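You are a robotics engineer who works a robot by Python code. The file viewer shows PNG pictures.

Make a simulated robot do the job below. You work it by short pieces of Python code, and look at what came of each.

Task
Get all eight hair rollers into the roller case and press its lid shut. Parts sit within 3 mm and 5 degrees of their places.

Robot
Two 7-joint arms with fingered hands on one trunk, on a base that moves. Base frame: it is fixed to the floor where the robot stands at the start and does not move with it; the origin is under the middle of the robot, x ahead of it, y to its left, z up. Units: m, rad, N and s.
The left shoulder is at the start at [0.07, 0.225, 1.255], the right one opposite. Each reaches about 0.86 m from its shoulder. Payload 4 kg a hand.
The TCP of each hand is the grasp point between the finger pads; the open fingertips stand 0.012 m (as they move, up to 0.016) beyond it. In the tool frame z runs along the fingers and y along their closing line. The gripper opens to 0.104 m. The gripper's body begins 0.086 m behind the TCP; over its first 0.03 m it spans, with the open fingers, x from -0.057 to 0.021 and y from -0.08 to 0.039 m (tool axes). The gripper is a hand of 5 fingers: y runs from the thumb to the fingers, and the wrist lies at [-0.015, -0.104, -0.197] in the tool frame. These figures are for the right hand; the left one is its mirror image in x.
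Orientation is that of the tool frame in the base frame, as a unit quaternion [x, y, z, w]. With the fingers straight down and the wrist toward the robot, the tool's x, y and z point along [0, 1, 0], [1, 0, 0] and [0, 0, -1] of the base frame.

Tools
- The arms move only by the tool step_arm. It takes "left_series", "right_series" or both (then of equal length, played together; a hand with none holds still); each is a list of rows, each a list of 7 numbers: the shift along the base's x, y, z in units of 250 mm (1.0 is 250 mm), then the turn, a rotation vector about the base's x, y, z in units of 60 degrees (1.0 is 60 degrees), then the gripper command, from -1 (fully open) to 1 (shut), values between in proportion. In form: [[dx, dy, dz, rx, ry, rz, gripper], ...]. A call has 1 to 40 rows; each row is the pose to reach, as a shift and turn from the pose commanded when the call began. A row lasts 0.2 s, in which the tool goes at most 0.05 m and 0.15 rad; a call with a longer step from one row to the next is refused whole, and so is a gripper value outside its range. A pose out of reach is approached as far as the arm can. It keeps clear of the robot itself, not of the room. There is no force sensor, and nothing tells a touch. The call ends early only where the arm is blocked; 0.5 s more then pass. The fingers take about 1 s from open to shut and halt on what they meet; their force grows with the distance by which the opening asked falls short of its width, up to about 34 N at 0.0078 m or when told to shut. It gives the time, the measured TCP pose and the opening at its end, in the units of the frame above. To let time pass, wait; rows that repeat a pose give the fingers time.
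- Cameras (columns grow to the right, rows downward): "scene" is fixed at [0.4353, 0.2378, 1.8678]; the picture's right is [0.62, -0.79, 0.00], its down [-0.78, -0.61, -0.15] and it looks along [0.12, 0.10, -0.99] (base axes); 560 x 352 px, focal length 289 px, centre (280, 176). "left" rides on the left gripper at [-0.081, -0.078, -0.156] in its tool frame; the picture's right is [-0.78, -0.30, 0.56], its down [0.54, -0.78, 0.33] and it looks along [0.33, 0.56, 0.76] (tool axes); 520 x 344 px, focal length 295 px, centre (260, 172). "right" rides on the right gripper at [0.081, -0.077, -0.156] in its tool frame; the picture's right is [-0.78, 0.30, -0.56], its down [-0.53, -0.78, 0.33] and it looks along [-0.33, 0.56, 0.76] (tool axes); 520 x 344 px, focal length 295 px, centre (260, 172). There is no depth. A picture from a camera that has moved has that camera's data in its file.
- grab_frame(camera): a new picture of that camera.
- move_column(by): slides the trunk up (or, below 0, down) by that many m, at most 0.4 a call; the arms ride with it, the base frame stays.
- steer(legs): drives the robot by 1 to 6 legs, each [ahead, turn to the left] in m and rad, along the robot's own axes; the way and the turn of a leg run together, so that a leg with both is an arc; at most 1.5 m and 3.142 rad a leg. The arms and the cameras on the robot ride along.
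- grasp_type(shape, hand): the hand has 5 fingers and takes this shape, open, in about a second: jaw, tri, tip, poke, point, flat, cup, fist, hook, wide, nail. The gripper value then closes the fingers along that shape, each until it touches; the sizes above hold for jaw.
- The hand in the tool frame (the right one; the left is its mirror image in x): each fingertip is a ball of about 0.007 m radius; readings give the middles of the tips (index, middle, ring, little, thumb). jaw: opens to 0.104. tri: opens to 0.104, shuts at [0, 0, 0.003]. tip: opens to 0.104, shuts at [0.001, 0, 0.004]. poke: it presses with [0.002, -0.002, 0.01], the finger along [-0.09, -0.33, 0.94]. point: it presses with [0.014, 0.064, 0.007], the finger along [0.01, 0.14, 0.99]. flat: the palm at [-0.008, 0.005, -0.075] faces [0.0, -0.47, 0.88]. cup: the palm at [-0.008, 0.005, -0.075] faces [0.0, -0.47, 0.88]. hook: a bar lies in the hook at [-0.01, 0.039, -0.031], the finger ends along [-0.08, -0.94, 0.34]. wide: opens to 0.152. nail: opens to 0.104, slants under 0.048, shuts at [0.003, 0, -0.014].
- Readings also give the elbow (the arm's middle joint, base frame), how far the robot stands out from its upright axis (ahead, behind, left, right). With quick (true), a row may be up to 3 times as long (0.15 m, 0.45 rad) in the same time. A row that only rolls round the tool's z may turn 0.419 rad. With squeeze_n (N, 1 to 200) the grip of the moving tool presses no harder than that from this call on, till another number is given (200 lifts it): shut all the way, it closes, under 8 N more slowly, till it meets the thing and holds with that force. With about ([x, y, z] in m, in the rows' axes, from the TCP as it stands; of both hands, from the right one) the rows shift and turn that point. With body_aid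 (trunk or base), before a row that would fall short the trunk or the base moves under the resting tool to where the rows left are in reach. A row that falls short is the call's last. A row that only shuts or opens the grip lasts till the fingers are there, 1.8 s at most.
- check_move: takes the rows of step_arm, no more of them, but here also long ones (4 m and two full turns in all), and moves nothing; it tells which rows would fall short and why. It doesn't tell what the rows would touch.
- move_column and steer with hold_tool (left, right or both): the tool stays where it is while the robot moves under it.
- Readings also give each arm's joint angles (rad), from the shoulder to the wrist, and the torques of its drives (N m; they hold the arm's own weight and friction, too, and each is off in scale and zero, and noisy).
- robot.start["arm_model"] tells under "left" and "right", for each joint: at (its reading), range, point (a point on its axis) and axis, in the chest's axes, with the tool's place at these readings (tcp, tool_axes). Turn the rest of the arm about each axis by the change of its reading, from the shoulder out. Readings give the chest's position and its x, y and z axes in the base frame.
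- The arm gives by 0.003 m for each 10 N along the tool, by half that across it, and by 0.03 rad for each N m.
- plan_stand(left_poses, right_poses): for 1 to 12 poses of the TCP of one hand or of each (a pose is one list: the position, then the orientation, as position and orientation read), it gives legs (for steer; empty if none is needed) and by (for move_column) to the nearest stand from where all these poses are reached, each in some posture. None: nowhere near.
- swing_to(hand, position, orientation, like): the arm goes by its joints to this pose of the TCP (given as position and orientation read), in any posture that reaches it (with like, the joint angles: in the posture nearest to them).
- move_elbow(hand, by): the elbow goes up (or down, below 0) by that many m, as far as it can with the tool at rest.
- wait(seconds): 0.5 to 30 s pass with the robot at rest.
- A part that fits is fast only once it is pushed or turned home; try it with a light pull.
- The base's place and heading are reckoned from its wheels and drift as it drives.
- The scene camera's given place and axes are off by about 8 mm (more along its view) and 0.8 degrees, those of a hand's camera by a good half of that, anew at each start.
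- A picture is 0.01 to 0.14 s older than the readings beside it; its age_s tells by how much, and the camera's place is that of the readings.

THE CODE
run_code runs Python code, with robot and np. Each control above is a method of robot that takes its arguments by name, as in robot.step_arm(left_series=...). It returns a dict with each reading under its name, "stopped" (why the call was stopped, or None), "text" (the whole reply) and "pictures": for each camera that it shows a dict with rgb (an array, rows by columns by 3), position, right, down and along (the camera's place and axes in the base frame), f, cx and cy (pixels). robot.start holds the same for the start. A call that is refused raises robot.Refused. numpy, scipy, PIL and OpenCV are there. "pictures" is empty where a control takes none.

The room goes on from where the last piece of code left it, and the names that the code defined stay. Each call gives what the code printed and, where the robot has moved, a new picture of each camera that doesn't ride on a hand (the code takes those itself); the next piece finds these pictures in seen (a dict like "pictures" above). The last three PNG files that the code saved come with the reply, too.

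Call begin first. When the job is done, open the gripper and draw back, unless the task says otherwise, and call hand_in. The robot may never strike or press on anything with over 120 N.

Request:
begin()

```text
The code runs in /workdir/runs/start0.
clock: 0.0
left_position: [0.3124, 0.4685, 1.1706]
left_orientation: [0.707, 0.707, 0.0, 0.0]
left_opening: 0.1037
left_shape: jaw
left_fingertips: [[-0.0053, 0.0573, 0.0033], [0.0109, 0.0593, 0.0041], [0.0274, 0.0603, 0.0003], [0.0435, 0.0566, -0.0191], [-0.0001, -0.0591, 0.0019]]
left_joint angles: [-0.496, 1.087, 1.323, 2.243, 1.501, -1.798, 0.206]
left_joint torques: [2.39, 12.88, 4.76, -0.29, -0.04, 0.72, 0.04]
left_elbow: [0.009, 0.5261, 1.1323]
right_position: [0.4393, 0.0222, 1.1734]
right_orientation: [0.707, 0.707, 0.0, -0.001]
right_opening: 0.1037
right_shape: jaw
right_fingertips: [[0.0056, 0.0574, 0.0024], [-0.0111, 0.058, 0.0033], [-0.0285, 0.0596, 0.0], [-0.0433, 0.057, -0.0187], [0.0, -0.0591, 0.0017]]
right_joint angles: [1.632, 0.237, -1.239, 2.033, 1.108, -1.951, 1.607]
right_joint torques: [13.04, 0.8, 5.54, -0.98, -0.77, 0.12, 0.03]
right_elbow: [0.3917, -0.2833, 1.283]
trunk travel left (down, up): [-0.75, 0.19]
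robot x, y, heading: [0.0003, 0.0053, -0.001]
stands out: [0.516, 0.27, 0.59, 0.352]
chest position: [0.0002, 0.0005, 1.2552]
chest axes: [[1.0, 0.0, -0.0001], [0.0, 1.0, -0.0002], [0.0001, 0.0002, 1.0]]
at 0 s; pictures: scene
```

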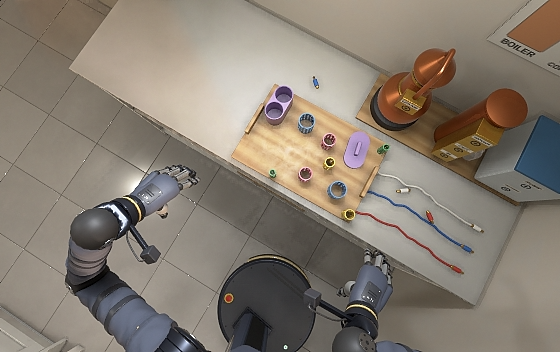

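```python
from PIL import Image
import cv2, json
print(robot.start.keys())
print(robot.start['arm_model'])
p=robot.start['pictures']['scene']
print({k:v for k,v in p.items() if k!='rgb'})
im=Image.fromarray(p['rgb']).crop((220,60,420,240)).resize((1200,1080),Image.BICUBIC); im.save('z.png')
for c in ['left','right']:
    r=robot.grab_frame(camera=c)
    q=r['pictures'][c]; print({k:v for k,v in q.items() if k!='rgb'})
    Image.fromarray(q['rgb']).resize((1040,688),Image.BICUBIC).save(c+'.png')
```

```text
dict_keys(['stopped', 'text', 'clock', 'left_position', 'left_orientation', 'left_opening', 'left_shape', 'left_fingertips', 'left_joint angles', 'left_joint torques', 'left_elbow', 'right_position', 'right_orientation', 'right_opening', 'right_shape', 'right_fingertips', 'right_joint angles', 'right_joint torques', 'right_elbow', 'trunk travel left (down, up)', 'robot x, y, heading', 'stands out', 'chest position', 'chest axes', 'pictures', 'arm_model'])
{'left': {'at': [-0.49567, 1.08804, 1.32279, 2.24345, 1.50186, -1.79786, 0.2063], 'range': [[-1.15192, 2.96706], [-0.40143, 2.56563], [-2.56563, 2.56563], [0.03491, 2.51327], [-2.86234, 2.86234], [-2.00713, 2.00713], [-3.00197, 3.00197]], 'point': [[0.0698, 0.1548, 0.0001], [0.0698, 0.2248, 0.0001], [0.048, 0.3124, -0.0403], [0.0095, 0.5261, -0.1218], [0.0759, 0.5257, -0.0455], [0.2078, 0.4835, 0.1135], [0.2409, 0.4835, 0.0695]], 'axis': [[0.0, -1.0, -0.0002], [0.8797, 0.0001, -0.4755], [0.2207, -0.8858, 0.4082], [0.7494, -0.1138, -0.6523], [-0.6258, 0.2001, -0.7539], [-0.1642, -0.9787, -0.1235], [-0.602, 0.0002, 0.7985]], 'slides': [False, False, False, False, False, False, False], 'tcp': [0.3123, 0.4685, -0.0838], 'tool_axes': [[0.0006, 1.0, 0.0001], [1.0, -0.0006, 0.0002], [0.0002, 0.0001, -1.0]]}, 'right': {'at':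 [1.63118, 0.23789, -1.23988, 2.03296, 1.10776, -1.9511, 1.6078], 'range': [[-1.15192, 2.96706], [-0.40143, 2.56563], [-2.56563, 2.56563], [0.03491, 2.51327], [-2.86234, 2.86234], [-2.00713, 2.00713], [-3.00197, 3.00197]], 'point': [[0.0698, -0.1552, 0.0], [0.0698, -0.2252, 0.0], [0.1659, -0.2486, 0.0058], [0.394, -0.2847, 0.0262], [0.3883, -0.1886, 0.0577], [0.3353, 0.0069, 0.1159], [0.3684, 0.0069, 0.072]], 'axis': [[0.0, -1.0, -0.0002], [0.0605, 0.0002, -0.9982], [0.97, -0.2357, 0.0588], [-0.1337, -0.316, 0.9393], [-0.2511, 0.9277, 0.2764], [0.7981, 0.0368, 0.6015], [0.6018, 0.0006, -0.7986]], 'slides': [False, False, False, False, False, False, False], 'tcp': [0.4398, 0.022, -0.0813], 'tool_axes': [[-0.0002, 1.0, 0.0006], [1.0, 0.0002, 0.0], [0.0, 0.0006, -1.0]]}}
{'position': array([0.4353, 0.2378, 1.8678]), 'right': array([ 0.6174, -0.7866,  0.    ]), 'down': array([-0.7772, -0.61  , -0.1546]), 'along': array([ 0.1216,  0.0954, -0.988 ]), 'f': 288.8, 'cx': 280.0, 'cy': 176.0, 'age_s': 0.057}
{'position': array([0.2352, 0.3889, 1.3256]), 'right': array([-0.2968, -0.7763, -0.5562]), 'down': array([-0.7766,  0.5351, -0.3323]), 'along': array([ 0.5556,  0.3334, -0.7617]), 'f': 295.0, 'cx': 260.0, 'cy': 172.0, 'age_s': 0.015}
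{'position': array([0.3638, 0.1025, 1.3294]), 'right': array([ 0.2965, -0.776 ,  0.5566]), 'down': array([-0.7768, -0.535 , -0.3321]), 'along': array([ 0.5556, -0.3339, -0.7614]), 'f': 295.0, 'cx': 260.0, 'cy': 172.0, 'age_s': 0.028}
at 0 s; pictures: z.png, left.png, right.png
```

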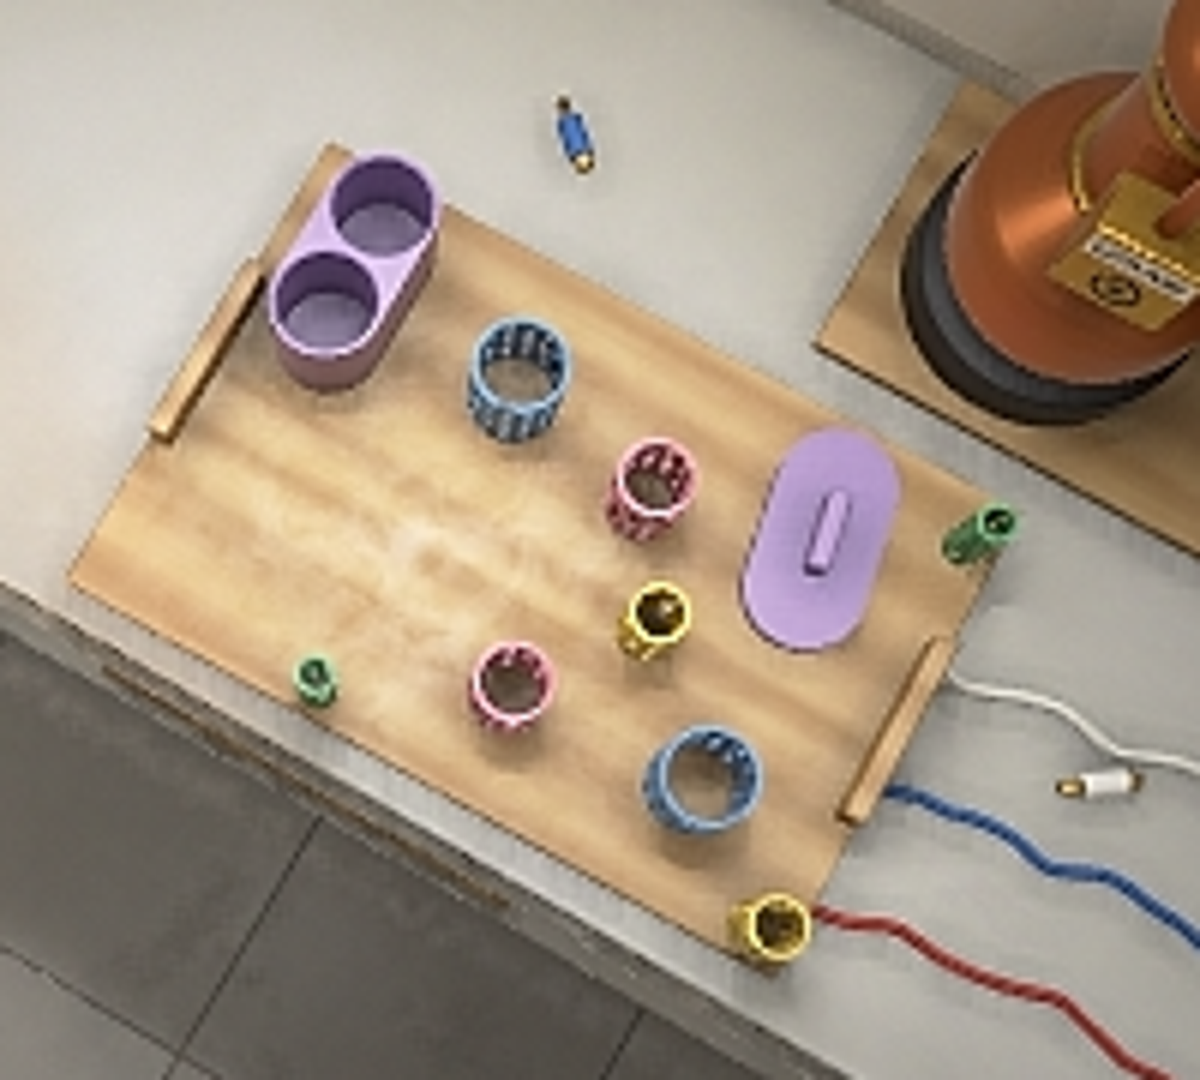

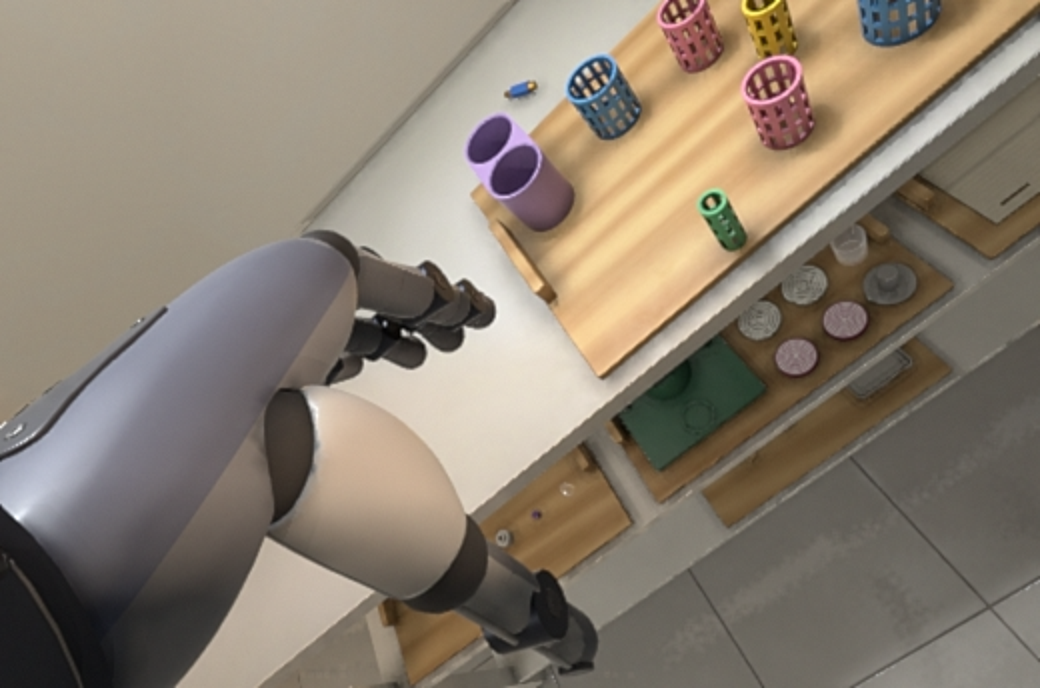

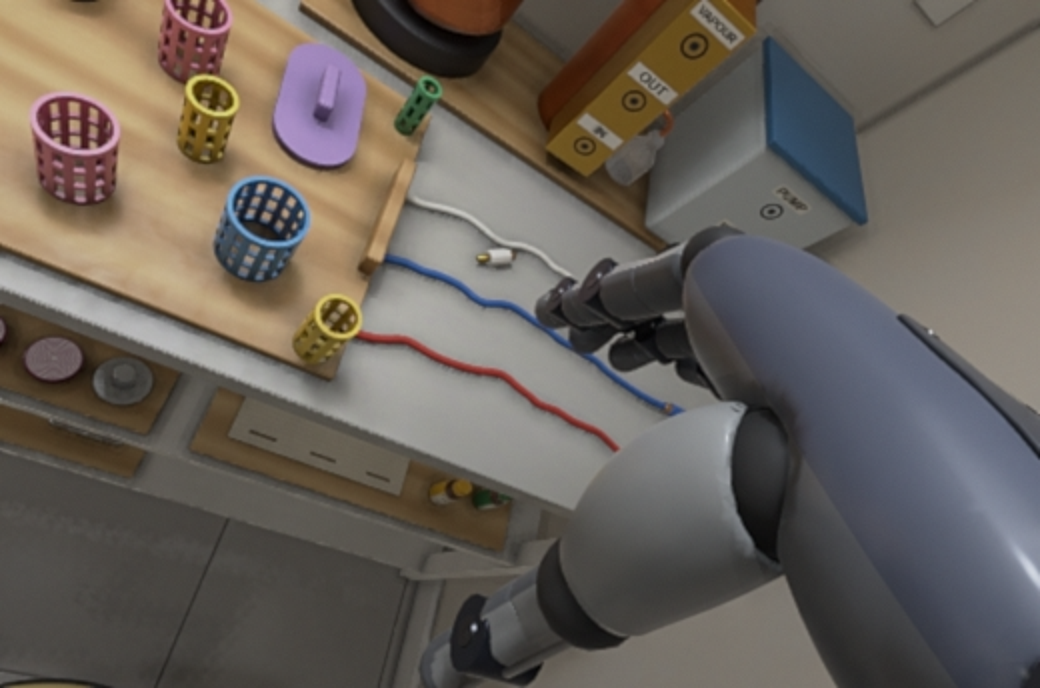

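```python
from scipy.spatial.transform import Rotation as R
from scipy.optimize import least_squares
def ray(p,u,v):
    d=np.array(p['along'])+np.array(p['right'])*(u-p['cx'])/p['f']+np.array(p['down'])*(v-p['cy'])/p['f']
    return np.array(p['position']),d/np.linalg.norm(d)
def onz(p,u,v,z):
    o,d=ray(p,u,v); return o+d*(z-o[2])/d[2]
def proj(p,X):
    X=np.atleast_2d(X)-np.array(p['position']); z=X@np.array(p['along'])
    return np.stack([p['cx']+p['f']*(X@np.array(p['right']))/z,p['cy']+p['f']*(X@np.array(p['down']))/z],-1)
def tri(obs):
    A=np.zeros((3,3));b=np.zeros(3)
    for p,u,v in obs:
        o,d=ray(p,u,v);M=np.eye(3)-np.outer(d,d);A+=M;b+=M@o
    X=np.linalg.solve(A,b)
    return X,[np.round(proj(p,X)[0]-[u,v],1) for p,u,v in obs]
def grab(c):
    return robot.grab_frame(camera=c)['pictures'][c]
S0=robot.start['pictures']['scene'];L0=grab('left');R0=grab('right')
s=lambda U,V:(S0,220+U/6,60+V/6)
l=lambda U,V:(L0,U/2,V/2)
r=lambda U,V:(R0,U/2,V/2)
for n,o in dict(pinkF=[s(513,684),l(772,78),r(76,123)],blueB=[s(523,360),l(591,78)],yelM=[s(660,610),r(211,96)],blueF=[s(707,777),r(267,208)],yelF=[s(778,928),r(338,317)],grF=[s(317,673),l(712,203)],grB=[s(1000,523),r(429,88)],wellF=[s(325,302),l(515,170)],wellB=[s(384,205),l(490,139)],trayFL=[s(68,580),l(601,377)],trayBL=[s(333,143),l(472,192)],lid=[s(828,528),r(329,86)]).items():
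    X,e=tri(o);print(n,np.round(X,4),e)
```

```text
pinkF [0.6071 0.2727 0.9208] [array([-1.8, -0.5]), array([ 1. , -1.1]), array([4.3, 1.2])]
blueB [0.7672 0.3829 0.9089] [array([-1. , -1.2]), array([ 2.4, -1.1])]
yelM [0.6901 0.2314 0.923 ] [array([-1.3, -0.1]), array([3.3, 0.5])]
blueF [0.6324 0.1541 0.9233] [array([-0.8, -0.1]), array([1.9, 0.3])]
yelF [0.5939 0.0702 0.9068] [array([-0.,  0.]), array([ 0.1, -0. ])]
grF [0.5507 0.3621 0.9011] [array([-0.6, -0.9]), array([ 2.3, -0.8])]
grB [0.8469 0.1105 0.9292] [array([-0.7, -0.2]), array([1.2, 0.4])]
wellF [0.7208 0.4944 0.9174] [array([-1.6, -1.3]), array([ 3. , -1.6])]
wellB [0.7886 0.5047 0.917 ] [array([-1.7, -1.4]), array([ 2.9, -1.6])]
trayFL [0.5092 0.5313 0.8265] [array([-1.5, -1.1]), array([ 3.1, -1.6])]
trayBL [0.8278 0.5767 0.8445] [array([-1.9, -1.4]), array([ 3. , -1.8])]
lid [0.7962 0.1822 0.8998] [array([-0.6, -0.1]), array([1.2, 0.3])]
at 0 s; pictures: none, as the robot has not moved
```

```python
def row(g): return [0,0,0,0,0,0,g]
ims=[]
for sh in ['tip','tri']:
    r_=robot.grasp_type(shape=sh,hand='left'); print(sh,r_['left_opening'],r_['left_fingertips'])
    for g in [-0.3,0.1,0.5]:
        r_=robot.step_arm(left_series=[row(g)]*2); print(g,r_['left_opening'],r_['left_fingertips'],r_['clock'])
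        if g==0.1: ims.append(grab('left')['rgb'])
    r_=robot.step_arm(left_series=[row(-1)])
Image.fromarray(np.vstack(ims)).resize((1040,1376),Image.BICUBIC).save('a.png')
print(r_['text'])
```

```text
tip 0.103 [[-0.0001, 0.0576, 0.0023], [0.0085, -0.0042, -0.0411], [0.0257, -0.0084, -0.051], [0.0361, -0.009, -0.0561], [-0.0001, -0.0591, 0.0019]]
-0.3 0.071 [[-0.0004, 0.0408, 0.0039], [0.0096, -0.0048, -0.0471], [0.0251, -0.0067, -0.0545], [0.0363, -0.008, -0.0607], [0.0005, -0.041, 0.0043]] 2.2
0.1 0.0452 [[-0.0009, 0.0297, 0.0041], [0.0096, -0.0048, -0.0471], [0.0251, -0.0067, -0.0545], [0.0363, -0.0082, -0.0617], [0.0008, -0.0317, 0.0032]] 3.5
0.5 0.0248 [[-0.0017, 0.0186, 0.003], [0.0096, -0.0048, -0.0471], [0.0251, -0.0067, -0.0545], [0.0363, -0.0082, -0.0617], [0.0, -0.0193, 0.0039]] 4.7
tri 0.0999 [[-0.0083, 0.0538, 0.0042], [0.0095, 0.053, 0.0035], [0.0251, -0.0067, -0.0545], [0.0362, -0.0087, -0.0615], [-0.0005, -0.0599, 0.0022]]
-0.3 0.0684 [[-0.0087, 0.0409, 0.0036], [0.0093, 0.041, 0.0036], [0.0251, -0.0067, -0.0545], [0.0366, -0.0086, -0.0611], [-0.0005, -0.0407, 0.0029]] 8.2
0.1 0.0445 [[-0.0087, 0.0304, 0.0039], [0.0087, 0.0301, 0.0043], [0.0251, -0.0067, -0.0545], [0.0355, -0.0082, -0.0618], [0.0003, -0.0305, 0.0036]] 9.7
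0.5 0.0249 [[-0.0075, 0.0199, 0.0043], [0.0095, 0.02, 0.0039], [0.0251, -0.0067, -0.0545], [0.0361, -0.0085, -0.0604], [-0.0005, -0.0212, 0.0029]] 11.1
clock: 16.2
left_position: [0.3124, 0.4685, 1.1706]
left_orientation: [0.707, 0.707, 0.0, 0.0]
left_opening: 0.0977
left_shape: tri
left_fingertips: [[-0.0079, 0.055, 0.0043], [0.0087, 0.0595, 0.0032], [0.0251, -0.0067, -0.0545], [0.0361, -0.0085, -0.0604], [0.0007, -0.0599, 0.0011]]
left_joint angles: [-0.496, 1.087, 1.323, 2.243, 1.501, -1.798, 0.206]
left_joint torques: [2.35, 12.75, 4.63, -0.33, -0.02, 0.69, 0.06]
left_elbow: [0.009, 0.5261, 1.1323]
right_position: [0.4393, 0.0222, 1.1734]
right_orientation: [0.707, 0.707, 0.0, -0.001]
right_opening: 0.1037
right_shape: jaw
right_fingertips: [[0.0056, 0.0574, 0.0024], [-0.0111, 0.058, 0.0033], [-0.0285, 0.0596, 0.0], [-0.0433, 0.057, -0.0187], [0.0, -0.0591, 0.0017]]
right_joint angles: [1.632, 0.237, -1.239, 2.033, 1.108, -1.951, 1.607]
right_joint torques: [12.79, 0.56, 5.44, -0.95, -0.78, 0.19, 0.01]
right_elbow: [0.3917, -0.2833, 1.283]
left joints allow a turn about the tool's z of: [1.745, -0.873]
trunk travel left (down, up): [-0.75, 0.19]
robot x, y, heading: [0.0003, 0.0053, -0.001]
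stands out: [0.516, 0.27, 0.59, 0.352]
chest position: [0.0001, 0.0005, 1.2552]
chest axes: [[1.0, 0.0, -0.0001], [0.0, 1.0, -0.0002], [0.0001, 0.0002, 1.0]]
at 16 s; pictures: scene, a.png
```

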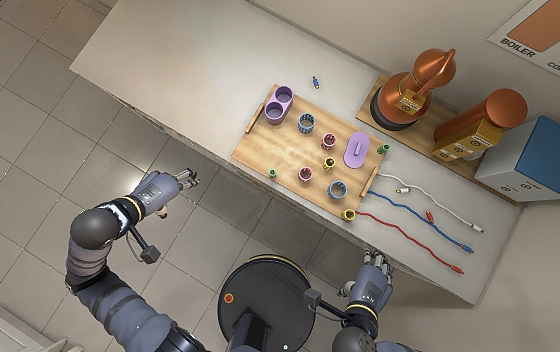

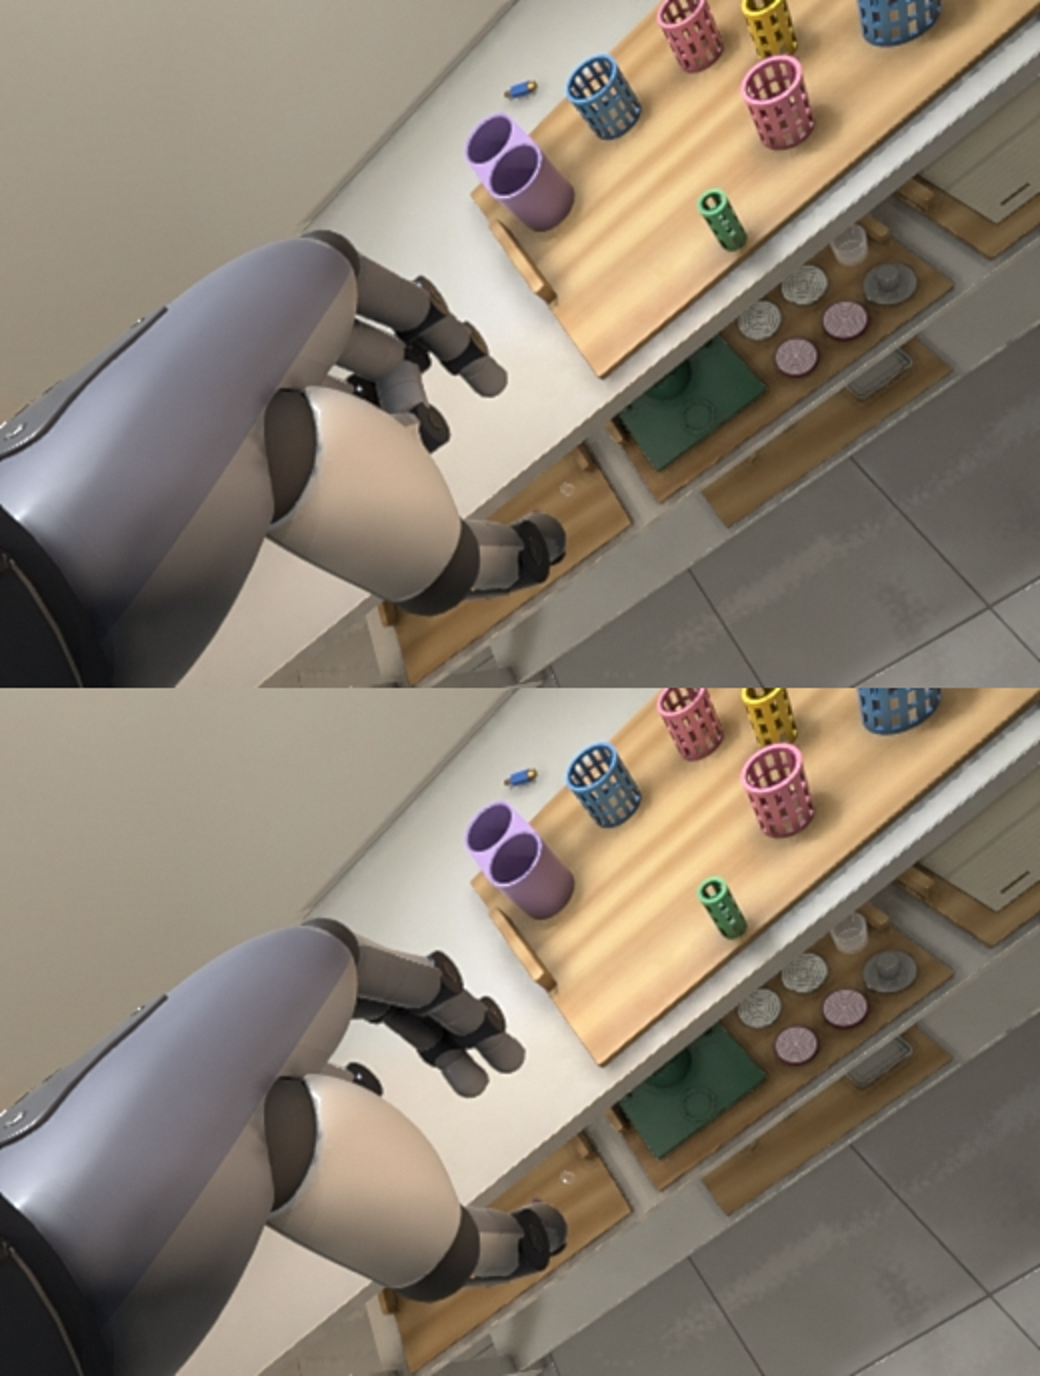

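```python
for u,v in [(70,68),(477,305),(520,205),(232,158),(266,301),(394,100),(435,67),(505,107)]:
    print((u,v),np.round(onz(S0,u,v,0.83),3))
qd=[0.7071,0.7071,0,0]
poses=[[x,y,z]+qd for x,y in [(0.55,0.36),(0.594,0.07),(0.847,0.11),(0.79,0.505),(0.72,0.495)] for z in (0.89,1.03)]
r_=robot.plan_stand(left_poses=poses);print(r_['text'])
```

```text
(70, 68) [0.394 1.237 0.83 ]
(477, 305) [ 0.627 -0.463  0.83 ]
(520, 205) [ 1.011 -0.403  0.83 ]
(232, 158) [0.507 0.518 0.83 ]
(266, 301) [0.195 0.109 0.83 ]
(394, 100) [1.06  0.178 0.83 ]
(435, 67) [1.268 0.13  0.83 ]
(505, 107) [ 1.295 -0.168  0.83 ]
legs: [[0.15, 0.0], [0.0, -0.262]]
by: -0.1
at 18 s; pictures: scene
```

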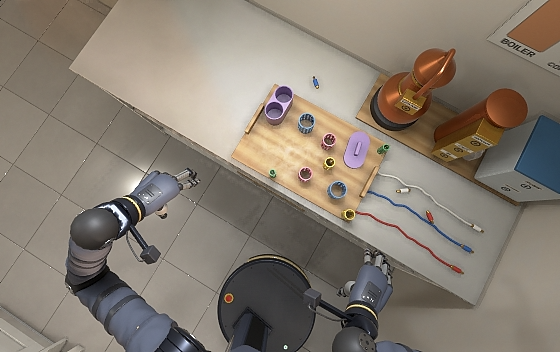

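```python
ST=dict(robot.start); G={'left':-1.0,'right':-1.0}
def upd(r_):
    global ST
    if 'left_position' in r_: ST=r_
    if r_.get('stopped'): print('STOPPED',r_['stopped'])
    return r_
def pose(h='left'):
    return np.array(ST[h+'_position']),R.from_quat(ST[h+'_orientation'])
RD=R.from_matrix(np.array([[0,1,0],[1,0,0],[0,0,-1.]]).T)
def Ryaw(deg): return R.from_euler('z',deg,degrees=True)*RD
def rows_to(h,p,Rt=None,g=None,step=0.035,astep=0.11,hold=0):
    p0,R0_=pose(h)
    if g is None: g=G[h]
    d=np.array(p)-p0; rv=np.zeros(3) if Rt is None else (Rt*R0_.inv()).as_rotvec()
    n=max(1,int(np.ceil(max(np.linalg.norm(d)/step,np.linalg.norm(rv)/astep))))
    rows=[[*(d*k/n/0.25),*(rv*k/n/np.radians(60)),g] for k in range(1,n+1)]
    rows+= [rows[-1]]*hold
    return [[float(x) for x in r] for r in rows]
def move(p,Rt=None,g=None,h='left',step=0.035,astep=0.11,hold=0,verbose=True,**kw):
    rows=rows_to(h,p,Rt,g,step,astep,hold)
    if g is not None: G[h]=g
    r_=upd(robot.step_arm(**{h+'_series':rows},**kw))
    pp,RR=pose(h)
    if verbose: print('at',np.round(pp,4),'err',np.round((pp-np.array(p))*1000,1),'ang',None if Rt is None else np.round(np.degrees((RR*Rt.inv()).as_rotvec()),2),'open',r_[h+'_opening'],'t',r_['clock'])
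    return r_
def check(p,Rt=None,h='left'):
    return robot.check_move(**{h+'_series':rows_to(h,p,Rt,step=0.05,astep=0.15)})['text']
upd(robot.wait(seconds=0.5))
print(check([0.36,-0.17,1.17],RD,'right'))
move([0.36,-0.17,1.17],RD,h='right')
print(ST['stands out'],ST['right_elbow'])
r_=upd(robot.steer(legs=[[0.18,0.0]]));print(r_['text'])
```

```text
right hand would fall short: row 5 (row 5: joint 4 at its end (1 is at the shoulder); short by 0.028 m and 0.0 rad; the last pose is in reach with the trunk moved by -0.05 m; with body_aid the robot looks for a place from which the rows are in reach)
right fingertips at the last pose, as now bent (base frame): [[0.419, -0.164, 1.167], [0.42, -0.181, 1.166], [0.42, -0.198, 1.17], [0.418, -0.213, 1.189], [0.302, -0.17, 1.168]]
at [ 0.371  -0.1421  1.17  ] err [11.  27.9  0. ] ang [0.08 0.08 0.  ] open 0.1037 t 22.6
[0.448, 0.27, 0.59, 0.534] [0.2871, -0.4637, 1.3276]
STOPPED stopped in leg 1: the robot was blocked (the scanner: something stands in an arm's way); the commanded pose is now the measured one
clock: 25.5
left_position: [0.3244, 0.4686, 1.1715]
left_orientation: [0.707, 0.707, 0.0, 0.0]
left_opening: 0.0977
left_shape: tri
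left_fingertips: [[-0.0073, 0.0572, 0.0026], [0.0087, 0.0595, 0.0032], [0.0251, -0.0067, -0.0545], [0.0361, -0.0085, -0.0604], [0.0007, -0.0599, 0.0011]]
left_joint angles: [-0.496, 1.089, 1.323, 2.243, 1.503, -1.799, 0.208]
left_joint torques: [2.46, 12.81, 4.7, -0.24, -0.04, 0.72, 0.05]
left_elbow: [0.0213, 0.525, 1.1328]
right_position: [0.3846, -0.1418, 1.1692]
right_orientation: [0.707, 0.707, 0.0, -0.001]
right_opening: 0.1037
right_shape: jaw
right_fingertips: [[0.0056, 0.0574, 0.0024], [-0.0111, 0.058, 0.0033], [-0.0285, 0.0596, 0.0], [-0.0433, 0.057, -0.0187], [0.0, -0.0591, 0.0017]]
right_joint angles: [1.881, 0.871, -1.353, 2.51, 1.41, -1.717, 1.604]
right_joint torques: [8.73, -1.15, 3.72, -2.93, -0.83, 0.19, 0.03]
right_elbow: [0.2969, -0.4678, 1.3267]
trunk travel left (down, up): [-0.749, 0.191]
robot x, y, heading: [0.0125, -0.0016, 0.001]
stands out: [0.448, 0.27, 0.59, 0.534]
chest position: [0.0116, -0.0003, 1.2557]
chest axes: [[1.0, 0.0004, -0.0001], [-0.0004, 1.0, -0.0001], [0.0001, 0.0001, 1.0]]
stopped in leg 1: the robot was blocked (the scanner: something stands in an arm's way); the commanded pose is now the measured one
at 26 s; pictures: scene
```

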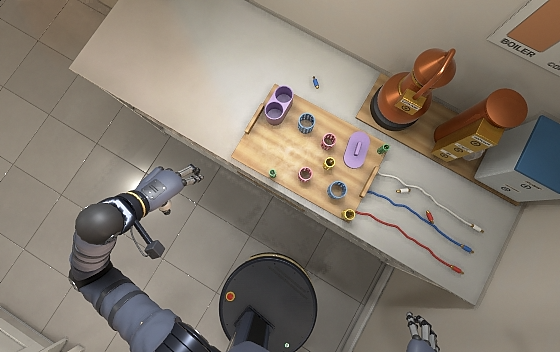

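```python
for u,v in [(392,268),(352,340),(375,300)]:
    print((u,v),np.round(onz(S0,u,v,0.0),3))
move([0.45,0.0,1.172],RD,h='right')
print(ST['stands out'],ST['right_elbow'],ST['right_joint angles'],ST['right_joint torques'])
p=grab('right');Image.fromarray(p['rgb']).resize((1040,688),Image.BICUBIC).save('a.png')
```

```text
(392, 268) [ 0.64 -0.49  0.  ]
(352, 340) [ 0.147 -0.538  0.   ]
(375, 300) [ 0.419 -0.516  0.   ]
at [ 4.4860e-01 -2.0000e-04  1.1719e+00] err [-1.4 -0.2 -0.1] ang [0.08 0.08 0.  ] open 0.1037 t 29.1
[0.513, 0.27, 0.589, 0.383] [0.3802, -0.323, 1.3503] [1.868, 0.36, -1.456, 2.091, 1.281, -1.721, 1.689] [11.47, 1.43, 5.35, -1.72, -0.93, 0.19, 0.08]
at 29 s; pictures: scene, a.png
```

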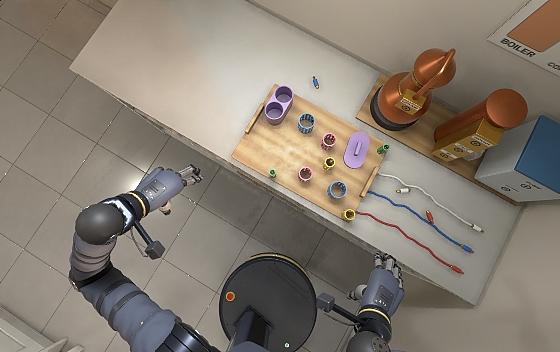

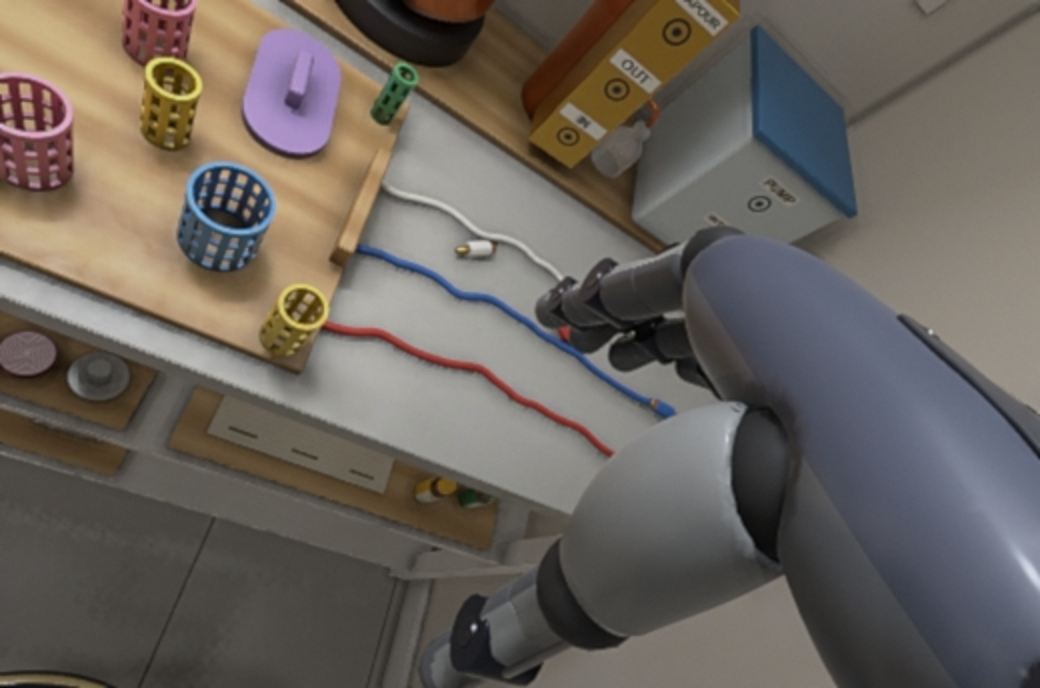

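```python
AM=robot.start['arm_model']
def fk(h,q,st=None):
    m=AM[h];T=np.eye(4);pts=[]
    for a,p,ax,qi in zip(m['at'],m['point'],m['axis'],q):
        p=np.array(p);ax=np.array(ax)/np.linalg.norm(ax)
        pts.append(T[:3,:3]@p+T[:3,3])
        Rr=R.from_rotvec(ax*(qi-a)).as_matrix();M=np.eye(4);M[:3,:3]=Rr;M[:3,3]=p-Rr@p;T=T@M
    st=st or ST
    C=np.array(st['chest axes']).T;c=np.array(st['chest position'])
    return C@(T[:3,:3]@np.array(m['tcp'])+T[:3,3])+c,R.from_matrix(C@T[:3,:3]@np.array(m['tool_axes']).T),np.array(pts)@C.T+c
q0=np.array(ST['right_joint angles'])
print(fk('right',q0)[0],ST['right_position'])
for q1 in ([0.3,0.12,-0.1,2.2,1.2,-0.6,1.6],[0.3,0.12,-0.1,2.2,0.5,-0.6,1.6],[0.4,0.12,-0.1,2.1,0.0,-0.8,1.6]):
    q1=np.array(q1);print(q1)
    for t in np.linspace(0,1,5):
        P,Rr,pts=fk('right',q0+(q1-q0)*t)
        print(np.round(P,3),'elbow',np.round(pts[3],3),'wrist',np.round(pts[5],3),'cam',np.round(P+Rr.apply([0.081,-0.077,-0.156]),3),'z',np.round(Rr.apply([0,0,1]),2))
```

```text
[ 4.48695127e-01 -5.15666225e-04  1.17206685e+00] [0.4486, -0.0002, 1.1719]
[ 0.3   0.12 -0.1   2.2   1.2  -0.6   1.6 ]
[ 4.490e-01 -1.000e-03  1.172e+00] elbow [ 0.383 -0.323  1.347] wrist [ 0.344 -0.015  1.369] cam [0.372 0.081 1.328] z [-0. -0. -1.]
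[0.38  0.112 1.185] elbow [ 0.402 -0.305  1.231] wrist [ 0.348 -0.027  1.358] cam [0.343 0.08  1.371] z [-0.32  0.47 -0.82]
[0.363 0.144 1.267] elbow [ 0.375 -0.29   1.114] wrist [ 0.374 -0.069  1.332] cam [0.373 0.011 1.405] z [-0.51  0.8  -0.33]
[0.427 0.078 1.332] elbow [ 0.304 -0.276  1.013] wrist [ 0.403 -0.136  1.272] cam [ 0.429 -0.109  1.373] z [-0.37  0.89  0.27]
[ 0.512 -0.073  1.306] elbow [ 0.198 -0.263  0.945] wrist [ 0.399 -0.217  1.177] cam [ 0.444 -0.249  1.27 ] z [0.04 0.73 0.68]
[ 0.3   0.12 -0.1   2.2   0.5  -0.6   1.6 ]
[ 4.490e-01 -1.000e-03  1.172e+00] elbow [ 0.383 -0.323  1.347] wrist [ 0.344 -0.015  1.369] cam [0.372 0.081 1.328] z [-0. -0. -1.]
[0.415 0.115 1.198] elbow [ 0.402 -0.305  1.231] wrist [ 0.348 -0.027  1.358] cam [0.348 0.08  1.374] z [-0.15  0.52 -0.84]
[0.431 0.14  1.278] elbow [ 0.375 -0.29   1.114] wrist [ 0.374 -0.069  1.332] cam [0.375 0.01  1.406] z [-0.21  0.89 -0.4 ]
[0.508 0.056 1.32 ] elbow [ 0.304 -0.276  1.013] wrist [ 0.403 -0.136  1.272] cam [ 0.418 -0.105  1.375] z [0.02 0.99 0.1 ]
[ 0.573 -0.108  1.267] elbow [ 0.198 -0.263  0.945] wrist [ 0.399 -0.217  1.177] cam [ 0.421 -0.225  1.283] z [0.43 0.83 0.36]
[ 0.4   0.12 -0.1   2.1   0.   -0.8   1.6 ]
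[ 4.490e-01 -1.000e-03  1.172e+00] elbow [ 0.383 -0.323  1.347] wrist [ 0.344 -0.015  1.369] cam [0.372 0.081 1.328] z [-0. -0. -1.]
[0.453 0.106 1.215] elbow [ 0.402 -0.306  1.239] wrist [ 0.353 -0.026  1.365] cam [0.362 0.081 1.381] z [ 0.    0.52 -0.86]
[0.502 0.115 1.289] elbow [ 0.381 -0.29   1.129] wrist [ 0.385 -0.067  1.345] cam [0.396 0.015 1.414] z [ 0.09  0.88 -0.47]
[0.59  0.012 1.308] elbow [ 0.321 -0.276  1.03 ] wrist [ 0.422 -0.135  1.288] cam [ 0.446 -0.09   1.384] z [ 0.39  0.92 -0.09]
[ 0.644 -0.168  1.227] elbow [ 0.228 -0.263  0.958] wrist [ 0.429 -0.218  1.19 ] cam [ 0.466 -0.202  1.291] z [0.76 0.65 0.02]
at 29 s; pictures: none, as the robot has not moved
```

```python
q1=np.array([0.15,0.12,-0.08,2.3,1.3,-0.15,1.6])
for t in np.linspace(0,1,5):
    P,Rr,pts=fk('right',q0+(q1-q0)*t)
    print(np.round(P,3),'elbow',np.round(pts[3],3),'wrist',np.round(pts[5],3),'cam',np.round(P+Rr.apply([0.081,-0.077,-0.156]),3),'z',np.round(Rr.apply([0,0,1]),2))
r_=upd(robot.swing_to(hand='right',position=P.tolist(),orientation=Rr.as_quat().tolist(),like=q1.tolist()))
print(r_['text'])
```

```text
[ 4.490e-01 -1.000e-03  1.172e+00] elbow [ 0.383 -0.323  1.347] wrist [ 0.344 -0.015  1.369] cam [0.372 0.081 1.328] z [-0. -0. -1.]
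[0.355 0.129 1.189] elbow [ 0.4   -0.306  1.219] wrist [ 0.344 -0.029  1.348] cam [0.332 0.076 1.372] z [-0.4   0.52 -0.75]
[0.332 0.148 1.303] elbow [ 0.363 -0.29   1.092] wrist [ 0.365 -0.073  1.315] cam [ 0.362 -0.013  1.404] z [-0.6  0.8 -0.1]
[0.408 0.037 1.382] elbow [ 0.275 -0.276  0.99 ] wrist [ 0.383 -0.141  1.248] cam [ 0.411 -0.153  1.352] z [-0.37  0.72  0.58]
[ 0.48  -0.164  1.336] elbow [ 0.15  -0.263  0.931] wrist [ 0.363 -0.221  1.154] cam [ 0.391 -0.295  1.228] z [0.06 0.39 0.92]
Traceback (most recent call last):
  File "code8", line 6, in <module>
    r_=upd(robot.swing_to(hand='right',position=P.tolist(),orientation=Rr.as_quat().tolist(),like=q1.tolist()))
           ~~~~~~~~~~~~~~^^^^^^^^^^^^^^^^^^^^^^^^^^^^^^^^^^^^^^^^^^^^^^^^^^^^^^^^^^^^^^^^^^^^^^^^^^^^^^^^^^^^^
Refused: it found no way there; nothing moved
at 31 s; pictures: scene
```

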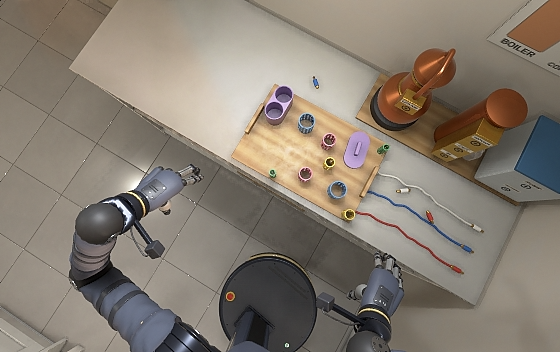

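```python
q1=np.array([0.2,0.12,-0.08,2.25,1.1,-0.3,1.6])
for t in (0.33,0.66,1.0):
    q=q0+(q1-q0)*t
    P,Rr,pts=fk('right',q)
    r_=upd(robot.swing_to(hand='right',position=P.tolist(),orientation=Rr.as_quat().tolist(),like=q.tolist()))
    print(np.round(q,2),r_['right_joint angles'],r_['right_position'],r_['right_elbow'],r_['stands out'])
    if r_['stands out'][3]>0.43: break
```

```text
[ 1.32  0.28 -1.    2.14  1.22 -1.25  1.66] [1.459, 0.353, -1.136, 2.145, 1.279, -1.103, 1.712] [0.3591, 0.1454, 1.219] [0.396, -0.3219, 1.2255] [0.444, 0.27, 0.591, 0.391]
Traceback (most recent call last):
  File "code9", line 6, in <module>
    r_=upd(robot.swing_to(hand='right',position=P.tolist(),orientation=Rr.as_quat().tolist(),like=q.tolist()))
           ~~~~~~~~~~~~~~^^^^^^^^^^^^^^^^^^^^^^^^^^^^^^^^^^^^^^^^^^^^^^^^^^^^^^^^^^^^^^^^^^^^^^^^^^^^^^^^^^^^
Refused: it found no way there; nothing moved
at 35 s; pictures: scene
```

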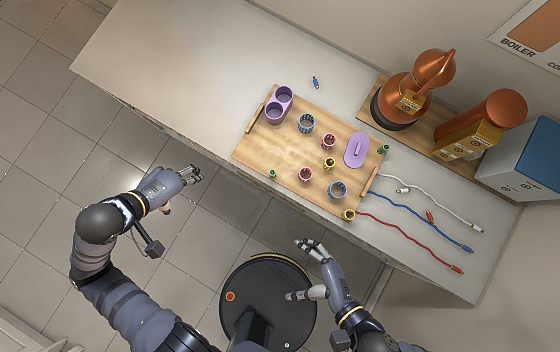

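```python
r_=upd(robot.move_elbow(hand='right',by=-0.25))
print(r_['right_joint angles'],r_['right_position'],r_['right_elbow'],r_['stands out'])
qa=np.array(r_['right_joint angles'])
q1=np.array([0.3,0.12,-0.08,2.1,0.8,-0.6,1.6])
for t in np.linspace(0,1,5):
    P,Rr,pts=fk('right',qa+(q1-qa)*t)
    print(np.round(P,3),'elbow',np.round(pts[3],3),'wrist',np.round(pts[5],3),'cam',np.round(P+Rr.apply([0.081,-0.077,-0.156]),3),'z',np.round(Rr.apply([0,0,1]),2))
print(check(P,Rr,'right'))
```

```text
[0.864, -0.176, -0.569, 2.149, 0.888, -1.841, 1.328] [0.3589, 0.1473, 1.2185] [0.3402, -0.1557, 1.059] [0.435, 0.27, 0.591, 0.308]
[0.358 0.147 1.218] elbow [ 0.338 -0.155  1.056] wrist [ 0.352 -0.038  1.343] cam [0.34  0.06  1.388] z [-0.42  0.66 -0.63]
[0.422 0.134 1.243] elbow [ 0.311 -0.181  1.019] wrist [ 0.389 -0.079  1.302] cam [ 0.403 -0.002  1.377] z [-0.34  0.89 -0.3 ]
[0.492 0.085 1.257] elbow [ 0.278 -0.208  0.988] wrist [ 0.414 -0.124  1.255] cam [ 0.448 -0.079  1.346] z [-0.13  0.99  0.01]
[0.551 0.004 1.257] elbow [ 0.24  -0.235  0.963] wrist [ 0.424 -0.172  1.205] cam [ 0.468 -0.163  1.303] z [0.11 0.96 0.27]
[ 0.585 -0.098  1.246] elbow [ 0.197 -0.262  0.945] wrist [ 0.421 -0.223  1.157] cam [ 0.461 -0.244  1.255] z [0.33 0.82 0.47]
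every row is in reach
right fingertips at the last pose, as now bent (base frame): [[0.641, -0.117, 1.242], [0.642, -0.108, 1.228], [0.641, -0.103, 1.211], [0.633, -0.11, 1.19], [0.53, -0.081, 1.256]]
at 38 s; pictures: scene
```

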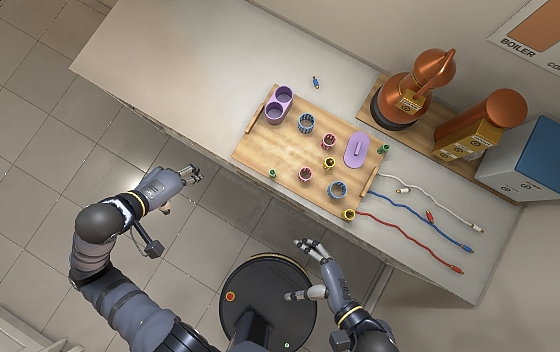

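```python
q1=np.array([0.2,0.14,0.05,2.25,0.9,-0.3,1.6])
for t in np.linspace(0,1,7)[1:]:
    P,Rr,pts=fk('right',qa+(q1-qa)*t)
    r_=move(P,Rr,h='right',verbose=False)
    print(np.round(P,3),r_['right_position'],r_['right_joint angles'],r_['right_elbow'],r_['stands out'])
    if r_['stands out'][3]>0.41: break
```

```text
[0.396 0.139 1.25 ] [0.3976, 0.1385, 1.2492] [0.834, 0.026, -0.567, 2.169, 0.965, -1.442, 1.487] [0.3393, -0.2209, 1.0452] [0.471, 0.27, 0.59, 0.308]
[0.441 0.108 1.28 ] [0.4412, 0.1062, 1.2816] [0.775, 0.197, -0.55, 2.183, 0.96, -1.08, 1.621] [0.3226, -0.2796, 1.0337] [0.513, 0.27, 0.59, 0.349]
[0.484 0.052 1.301] [0.483, 0.0516, 1.3008] [0.613, 0.225, -0.417, 2.204, 0.89, -0.857, 1.669] [0.282, -0.2909, 1.0011] [0.551, 0.27, 0.59, 0.358]
[ 0.516 -0.02   1.314] [0.5172, -0.0199, 1.3163] [0.463, 0.201, -0.257, 2.215, 0.845, -0.682, 1.686] [0.2417, -0.2851, 0.9744] [0.578, 0.27, 0.59, 0.348]
[ 0.531 -0.103  1.319] [0.531, -0.1018, 1.3146] [0.316, 0.216, -0.134, 2.231, 0.789, -0.442, 1.735] [0.2017, -0.2912, 0.9528] [0.592, 0.27, 0.59, 0.352]
[ 0.524 -0.189  1.32 ] [0.5234, -0.1904, 1.3216] [0.201, 0.192, 0.026, 2.251, 0.808, -0.262, 1.724] [0.1658, -0.287, 0.9436] [0.583, 0.27, 0.59, 0.345]
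at 47 s; pictures: scene
```

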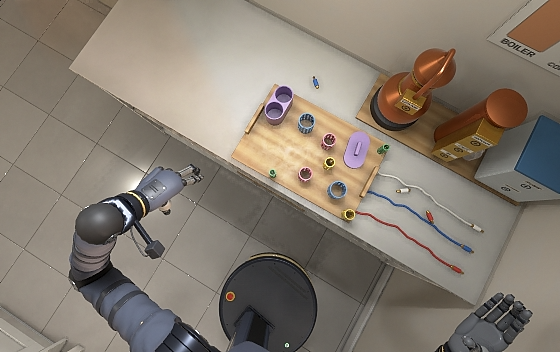

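```python
r_=upd(robot.steer(legs=[[0.18,0.0]]));print(r_['text'])
for x,y in [(0.55,0.36),(0.594,0.07),(0.847,0.11),(0.79,0.505),(0.72,0.495)]:
    for z in (0.89,1.03):
        print(x,y,z,check([x,y,z],RD).split('\n')[0])
```

```text
clock: 50.9
left_position: [0.4982, 0.4695, 1.1705]
left_orientation: [0.706, 0.708, 0.0, 0.0]
left_opening: 0.0977
left_shape: tri
left_fingertips: [[-0.0073, 0.0572, 0.0026], [0.0087, 0.0595, 0.0032], [0.0251, -0.0067, -0.0545], [0.0361, -0.0085, -0.0604], [0.0007, -0.0599, 0.0011]]
left_joint angles: [-0.496, 1.089, 1.323, 2.243, 1.503, -1.798, 0.208]
left_joint torques: [2.7, 12.76, 4.68, -0.2, -0.05, 0.68, 0.03]
left_elbow: [0.1968, 0.5262, 1.1312]
right_position: [0.6969, -0.1892, 1.3223]
right_orientation: [0.303, 0.205, 0.782, -0.505]
right_opening: 0.1037
right_shape: jaw
right_fingertips: [[0.0056, 0.0574, 0.0024], [-0.0111, 0.058, 0.0033], [-0.0285, 0.0596, 0.0], [-0.0433, 0.057, -0.0187], [0.0, -0.0591, 0.0017]]
right_joint angles: [0.201, 0.19, 0.024, 2.251, 0.808, -0.262, 1.724]
right_joint torques: [7.4, 2.67, -0.25, 5.55, 0.04, 0.91, 0.04]
right_elbow: [0.3419, -0.2877, 0.9401]
trunk travel left (down, up): [-0.75, 0.19]
robot x, y, heading: [0.1878, 0.0024, 0.008]
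stands out: [0.582, 0.27, 0.59, 0.344]
chest position: [0.1865, -0.0013, 1.2553]
chest axes: [[1.0, 0.0024, 0.001], [-0.0024, 1.0, -0.0001], [-0.001, 0.0001, 1.0]]
0.55 0.36 0.89 every row is in reach
0.55 0.36 1.03 every row is in reach
0.594 0.07 0.89 left hand would fall short: row 3, 4, 5, 6, 7, 8, 9, 10 (row 3: joint 4 at its end (1 is at the shoulder); short by 0.033 m and 0.0 rad; another posture of the arm reaches the last pose; with body_aid the robot looks for a place from which the rows are in reach)
0.594 0.07 1.03 left hand would fall short: row 3, 4, 5, 6, 7, 8, 9 (row 3: joint 4 at its end (1 is at the shoulder); short by 0.029 m and 0.0 rad; another posture of the arm reaches the last pose; with body_aid the robot looks for a place from which the rows are in reach)
0.847 0.11 0.89 left hand would fall short: row 10, 11, 12 (row 10: joint 1, 2 at its end (1 is at the shoulder); short by 0.036 m and 0.0 rad; another posture of the arm reaches the last pose; with body_aid the robot looks for a place from which the rows are in reach)
0.847 0.11 1.03 left hand would fall short: row 10, 11 (row 10: joint 1, 2 at its end (1 is at the shoulder); short by 0.014 m and 0.0 rad; another posture of the arm reaches the last pose; with body_aid the robot looks for a place from which the rows are in reach)
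0.79 0.505 0.89 every row is in reach
0.79 0.505 1.03 every row is in reach
0.72 0.495 0.89 every row is in reach
0.72 0.495 1.03 every row is in reach
at 51 s; pictures: scene
```

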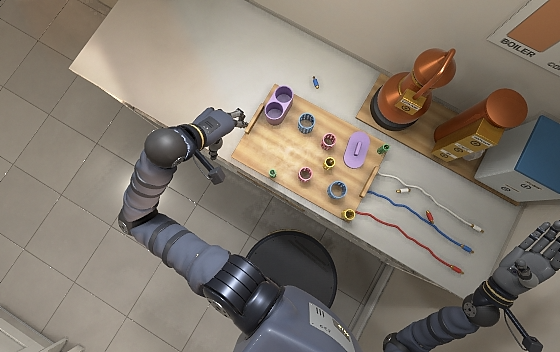

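```python
VIEWS=[]
def snap(tag=None):
    r_=robot.grab_frame(camera='left');upd(r_)
    p=dict(r_['pictures']['left']);p['tcp']=np.array(ST['left_position']);p['quat']=np.array(ST['left_orientation']);p['q']=ST['left_joint angles'];p['tips']=ST['left_fingertips'];p['tag']=tag
    return p
def sheet(ps,name='a.png',cols=2,scale=1.5):
    ims=[p['rgb'] if isinstance(p,dict) else p for p in ps]
    while len(ims)%cols: ims.append(np.zeros_like(ims[0]))
    a=np.vstack([np.hstack(ims[i:i+cols]) for i in range(0,len(ims),cols)])
    Image.fromarray(a).resize((int(a.shape[1]*scale),int(a.shape[0]*scale)),Image.BICUBIC).save(name)
def safe_move(p,Rt,**kw):
    c=check(p,Rt).split('\n')[0]
    if 'every row' not in c: print('NO',p,c); return False
    move(p,Rt,**kw); return True
for p,yaw in [([0.62,0.48,1.08],0),([0.70,0.52,1.0],0),([0.72,0.50,1.0],35),([0.73,0.54,1.0],-40),([0.72,0.42,1.0],-20),([0.64,0.40,1.04],-30)]:
    if safe_move(p,Ryaw(yaw),hold=1):
        VIEWS.append(snap());print(ST['left_joint angles'],ST['left_elbow'])
sheet(VIEWS)
print(robot.grab_frame(camera='left').keys())
```

```text
at [0.6187 0.4799 1.0813] err [-1.3 -0.1  1.3] ang [0.   0.16 0.16] open 0.0977 t 54.5
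[-0.564, 1.286, 0.834, 2.025, 1.302, -1.272, 0.246] [0.2255, 0.5437, 1.1791]
at [0.7011 0.5195 0.9993] err [ 1.1 -0.5 -0.7] ang [0.   0.   0.16] open 0.0977 t 56.0
[-0.675, 1.676, 0.424, 1.655, 1.508, -0.674, 0.202] [0.2966, 0.5571, 1.2784]
at [0.7202 0.5008 1.0002] err [0.2 0.8 0.2] ang [ 0.05 -0.15 -0.54] open 0.0977 t 57.6
[-0.805, 1.902, 0.44, 1.766, 1.033, -0.867, 1.349] [0.3524, 0.5353, 1.3225]
at [0.7305 0.54   1.0004] err [0.5 0.  0.4] ang [-0.1  -0.05  0.31] open 0.0977 t 60.6
[-1.175, 1.915, 0.752, 1.107, 2.55, -0.927, -1.243] [0.3764, 0.5309, 1.2888]
at [0.7196 0.4193 0.9998] err [-0.4 -0.7 -0.2] ang [ 0.25  0.04 -0.36] open 0.0977 t 62.2
[-0.679, 2.037, 0.182, 1.73, 2.033, -0.36, -0.206] [0.3658, 0.5201, 1.3591]
at [0.641 0.401 1.039] err [ 1.  1. -1.] ang [-0.41  0.03  0.41] open 0.0977 t 63.6
[-0.028, 1.885, -0.269, 1.979, 1.979, -0.555, -0.335] [0.2781, 0.5416, 1.3495]
dict_keys(['stopped', 'text', 'taken', 'pictures'])
at 66 s; pictures: scene, a.png
```

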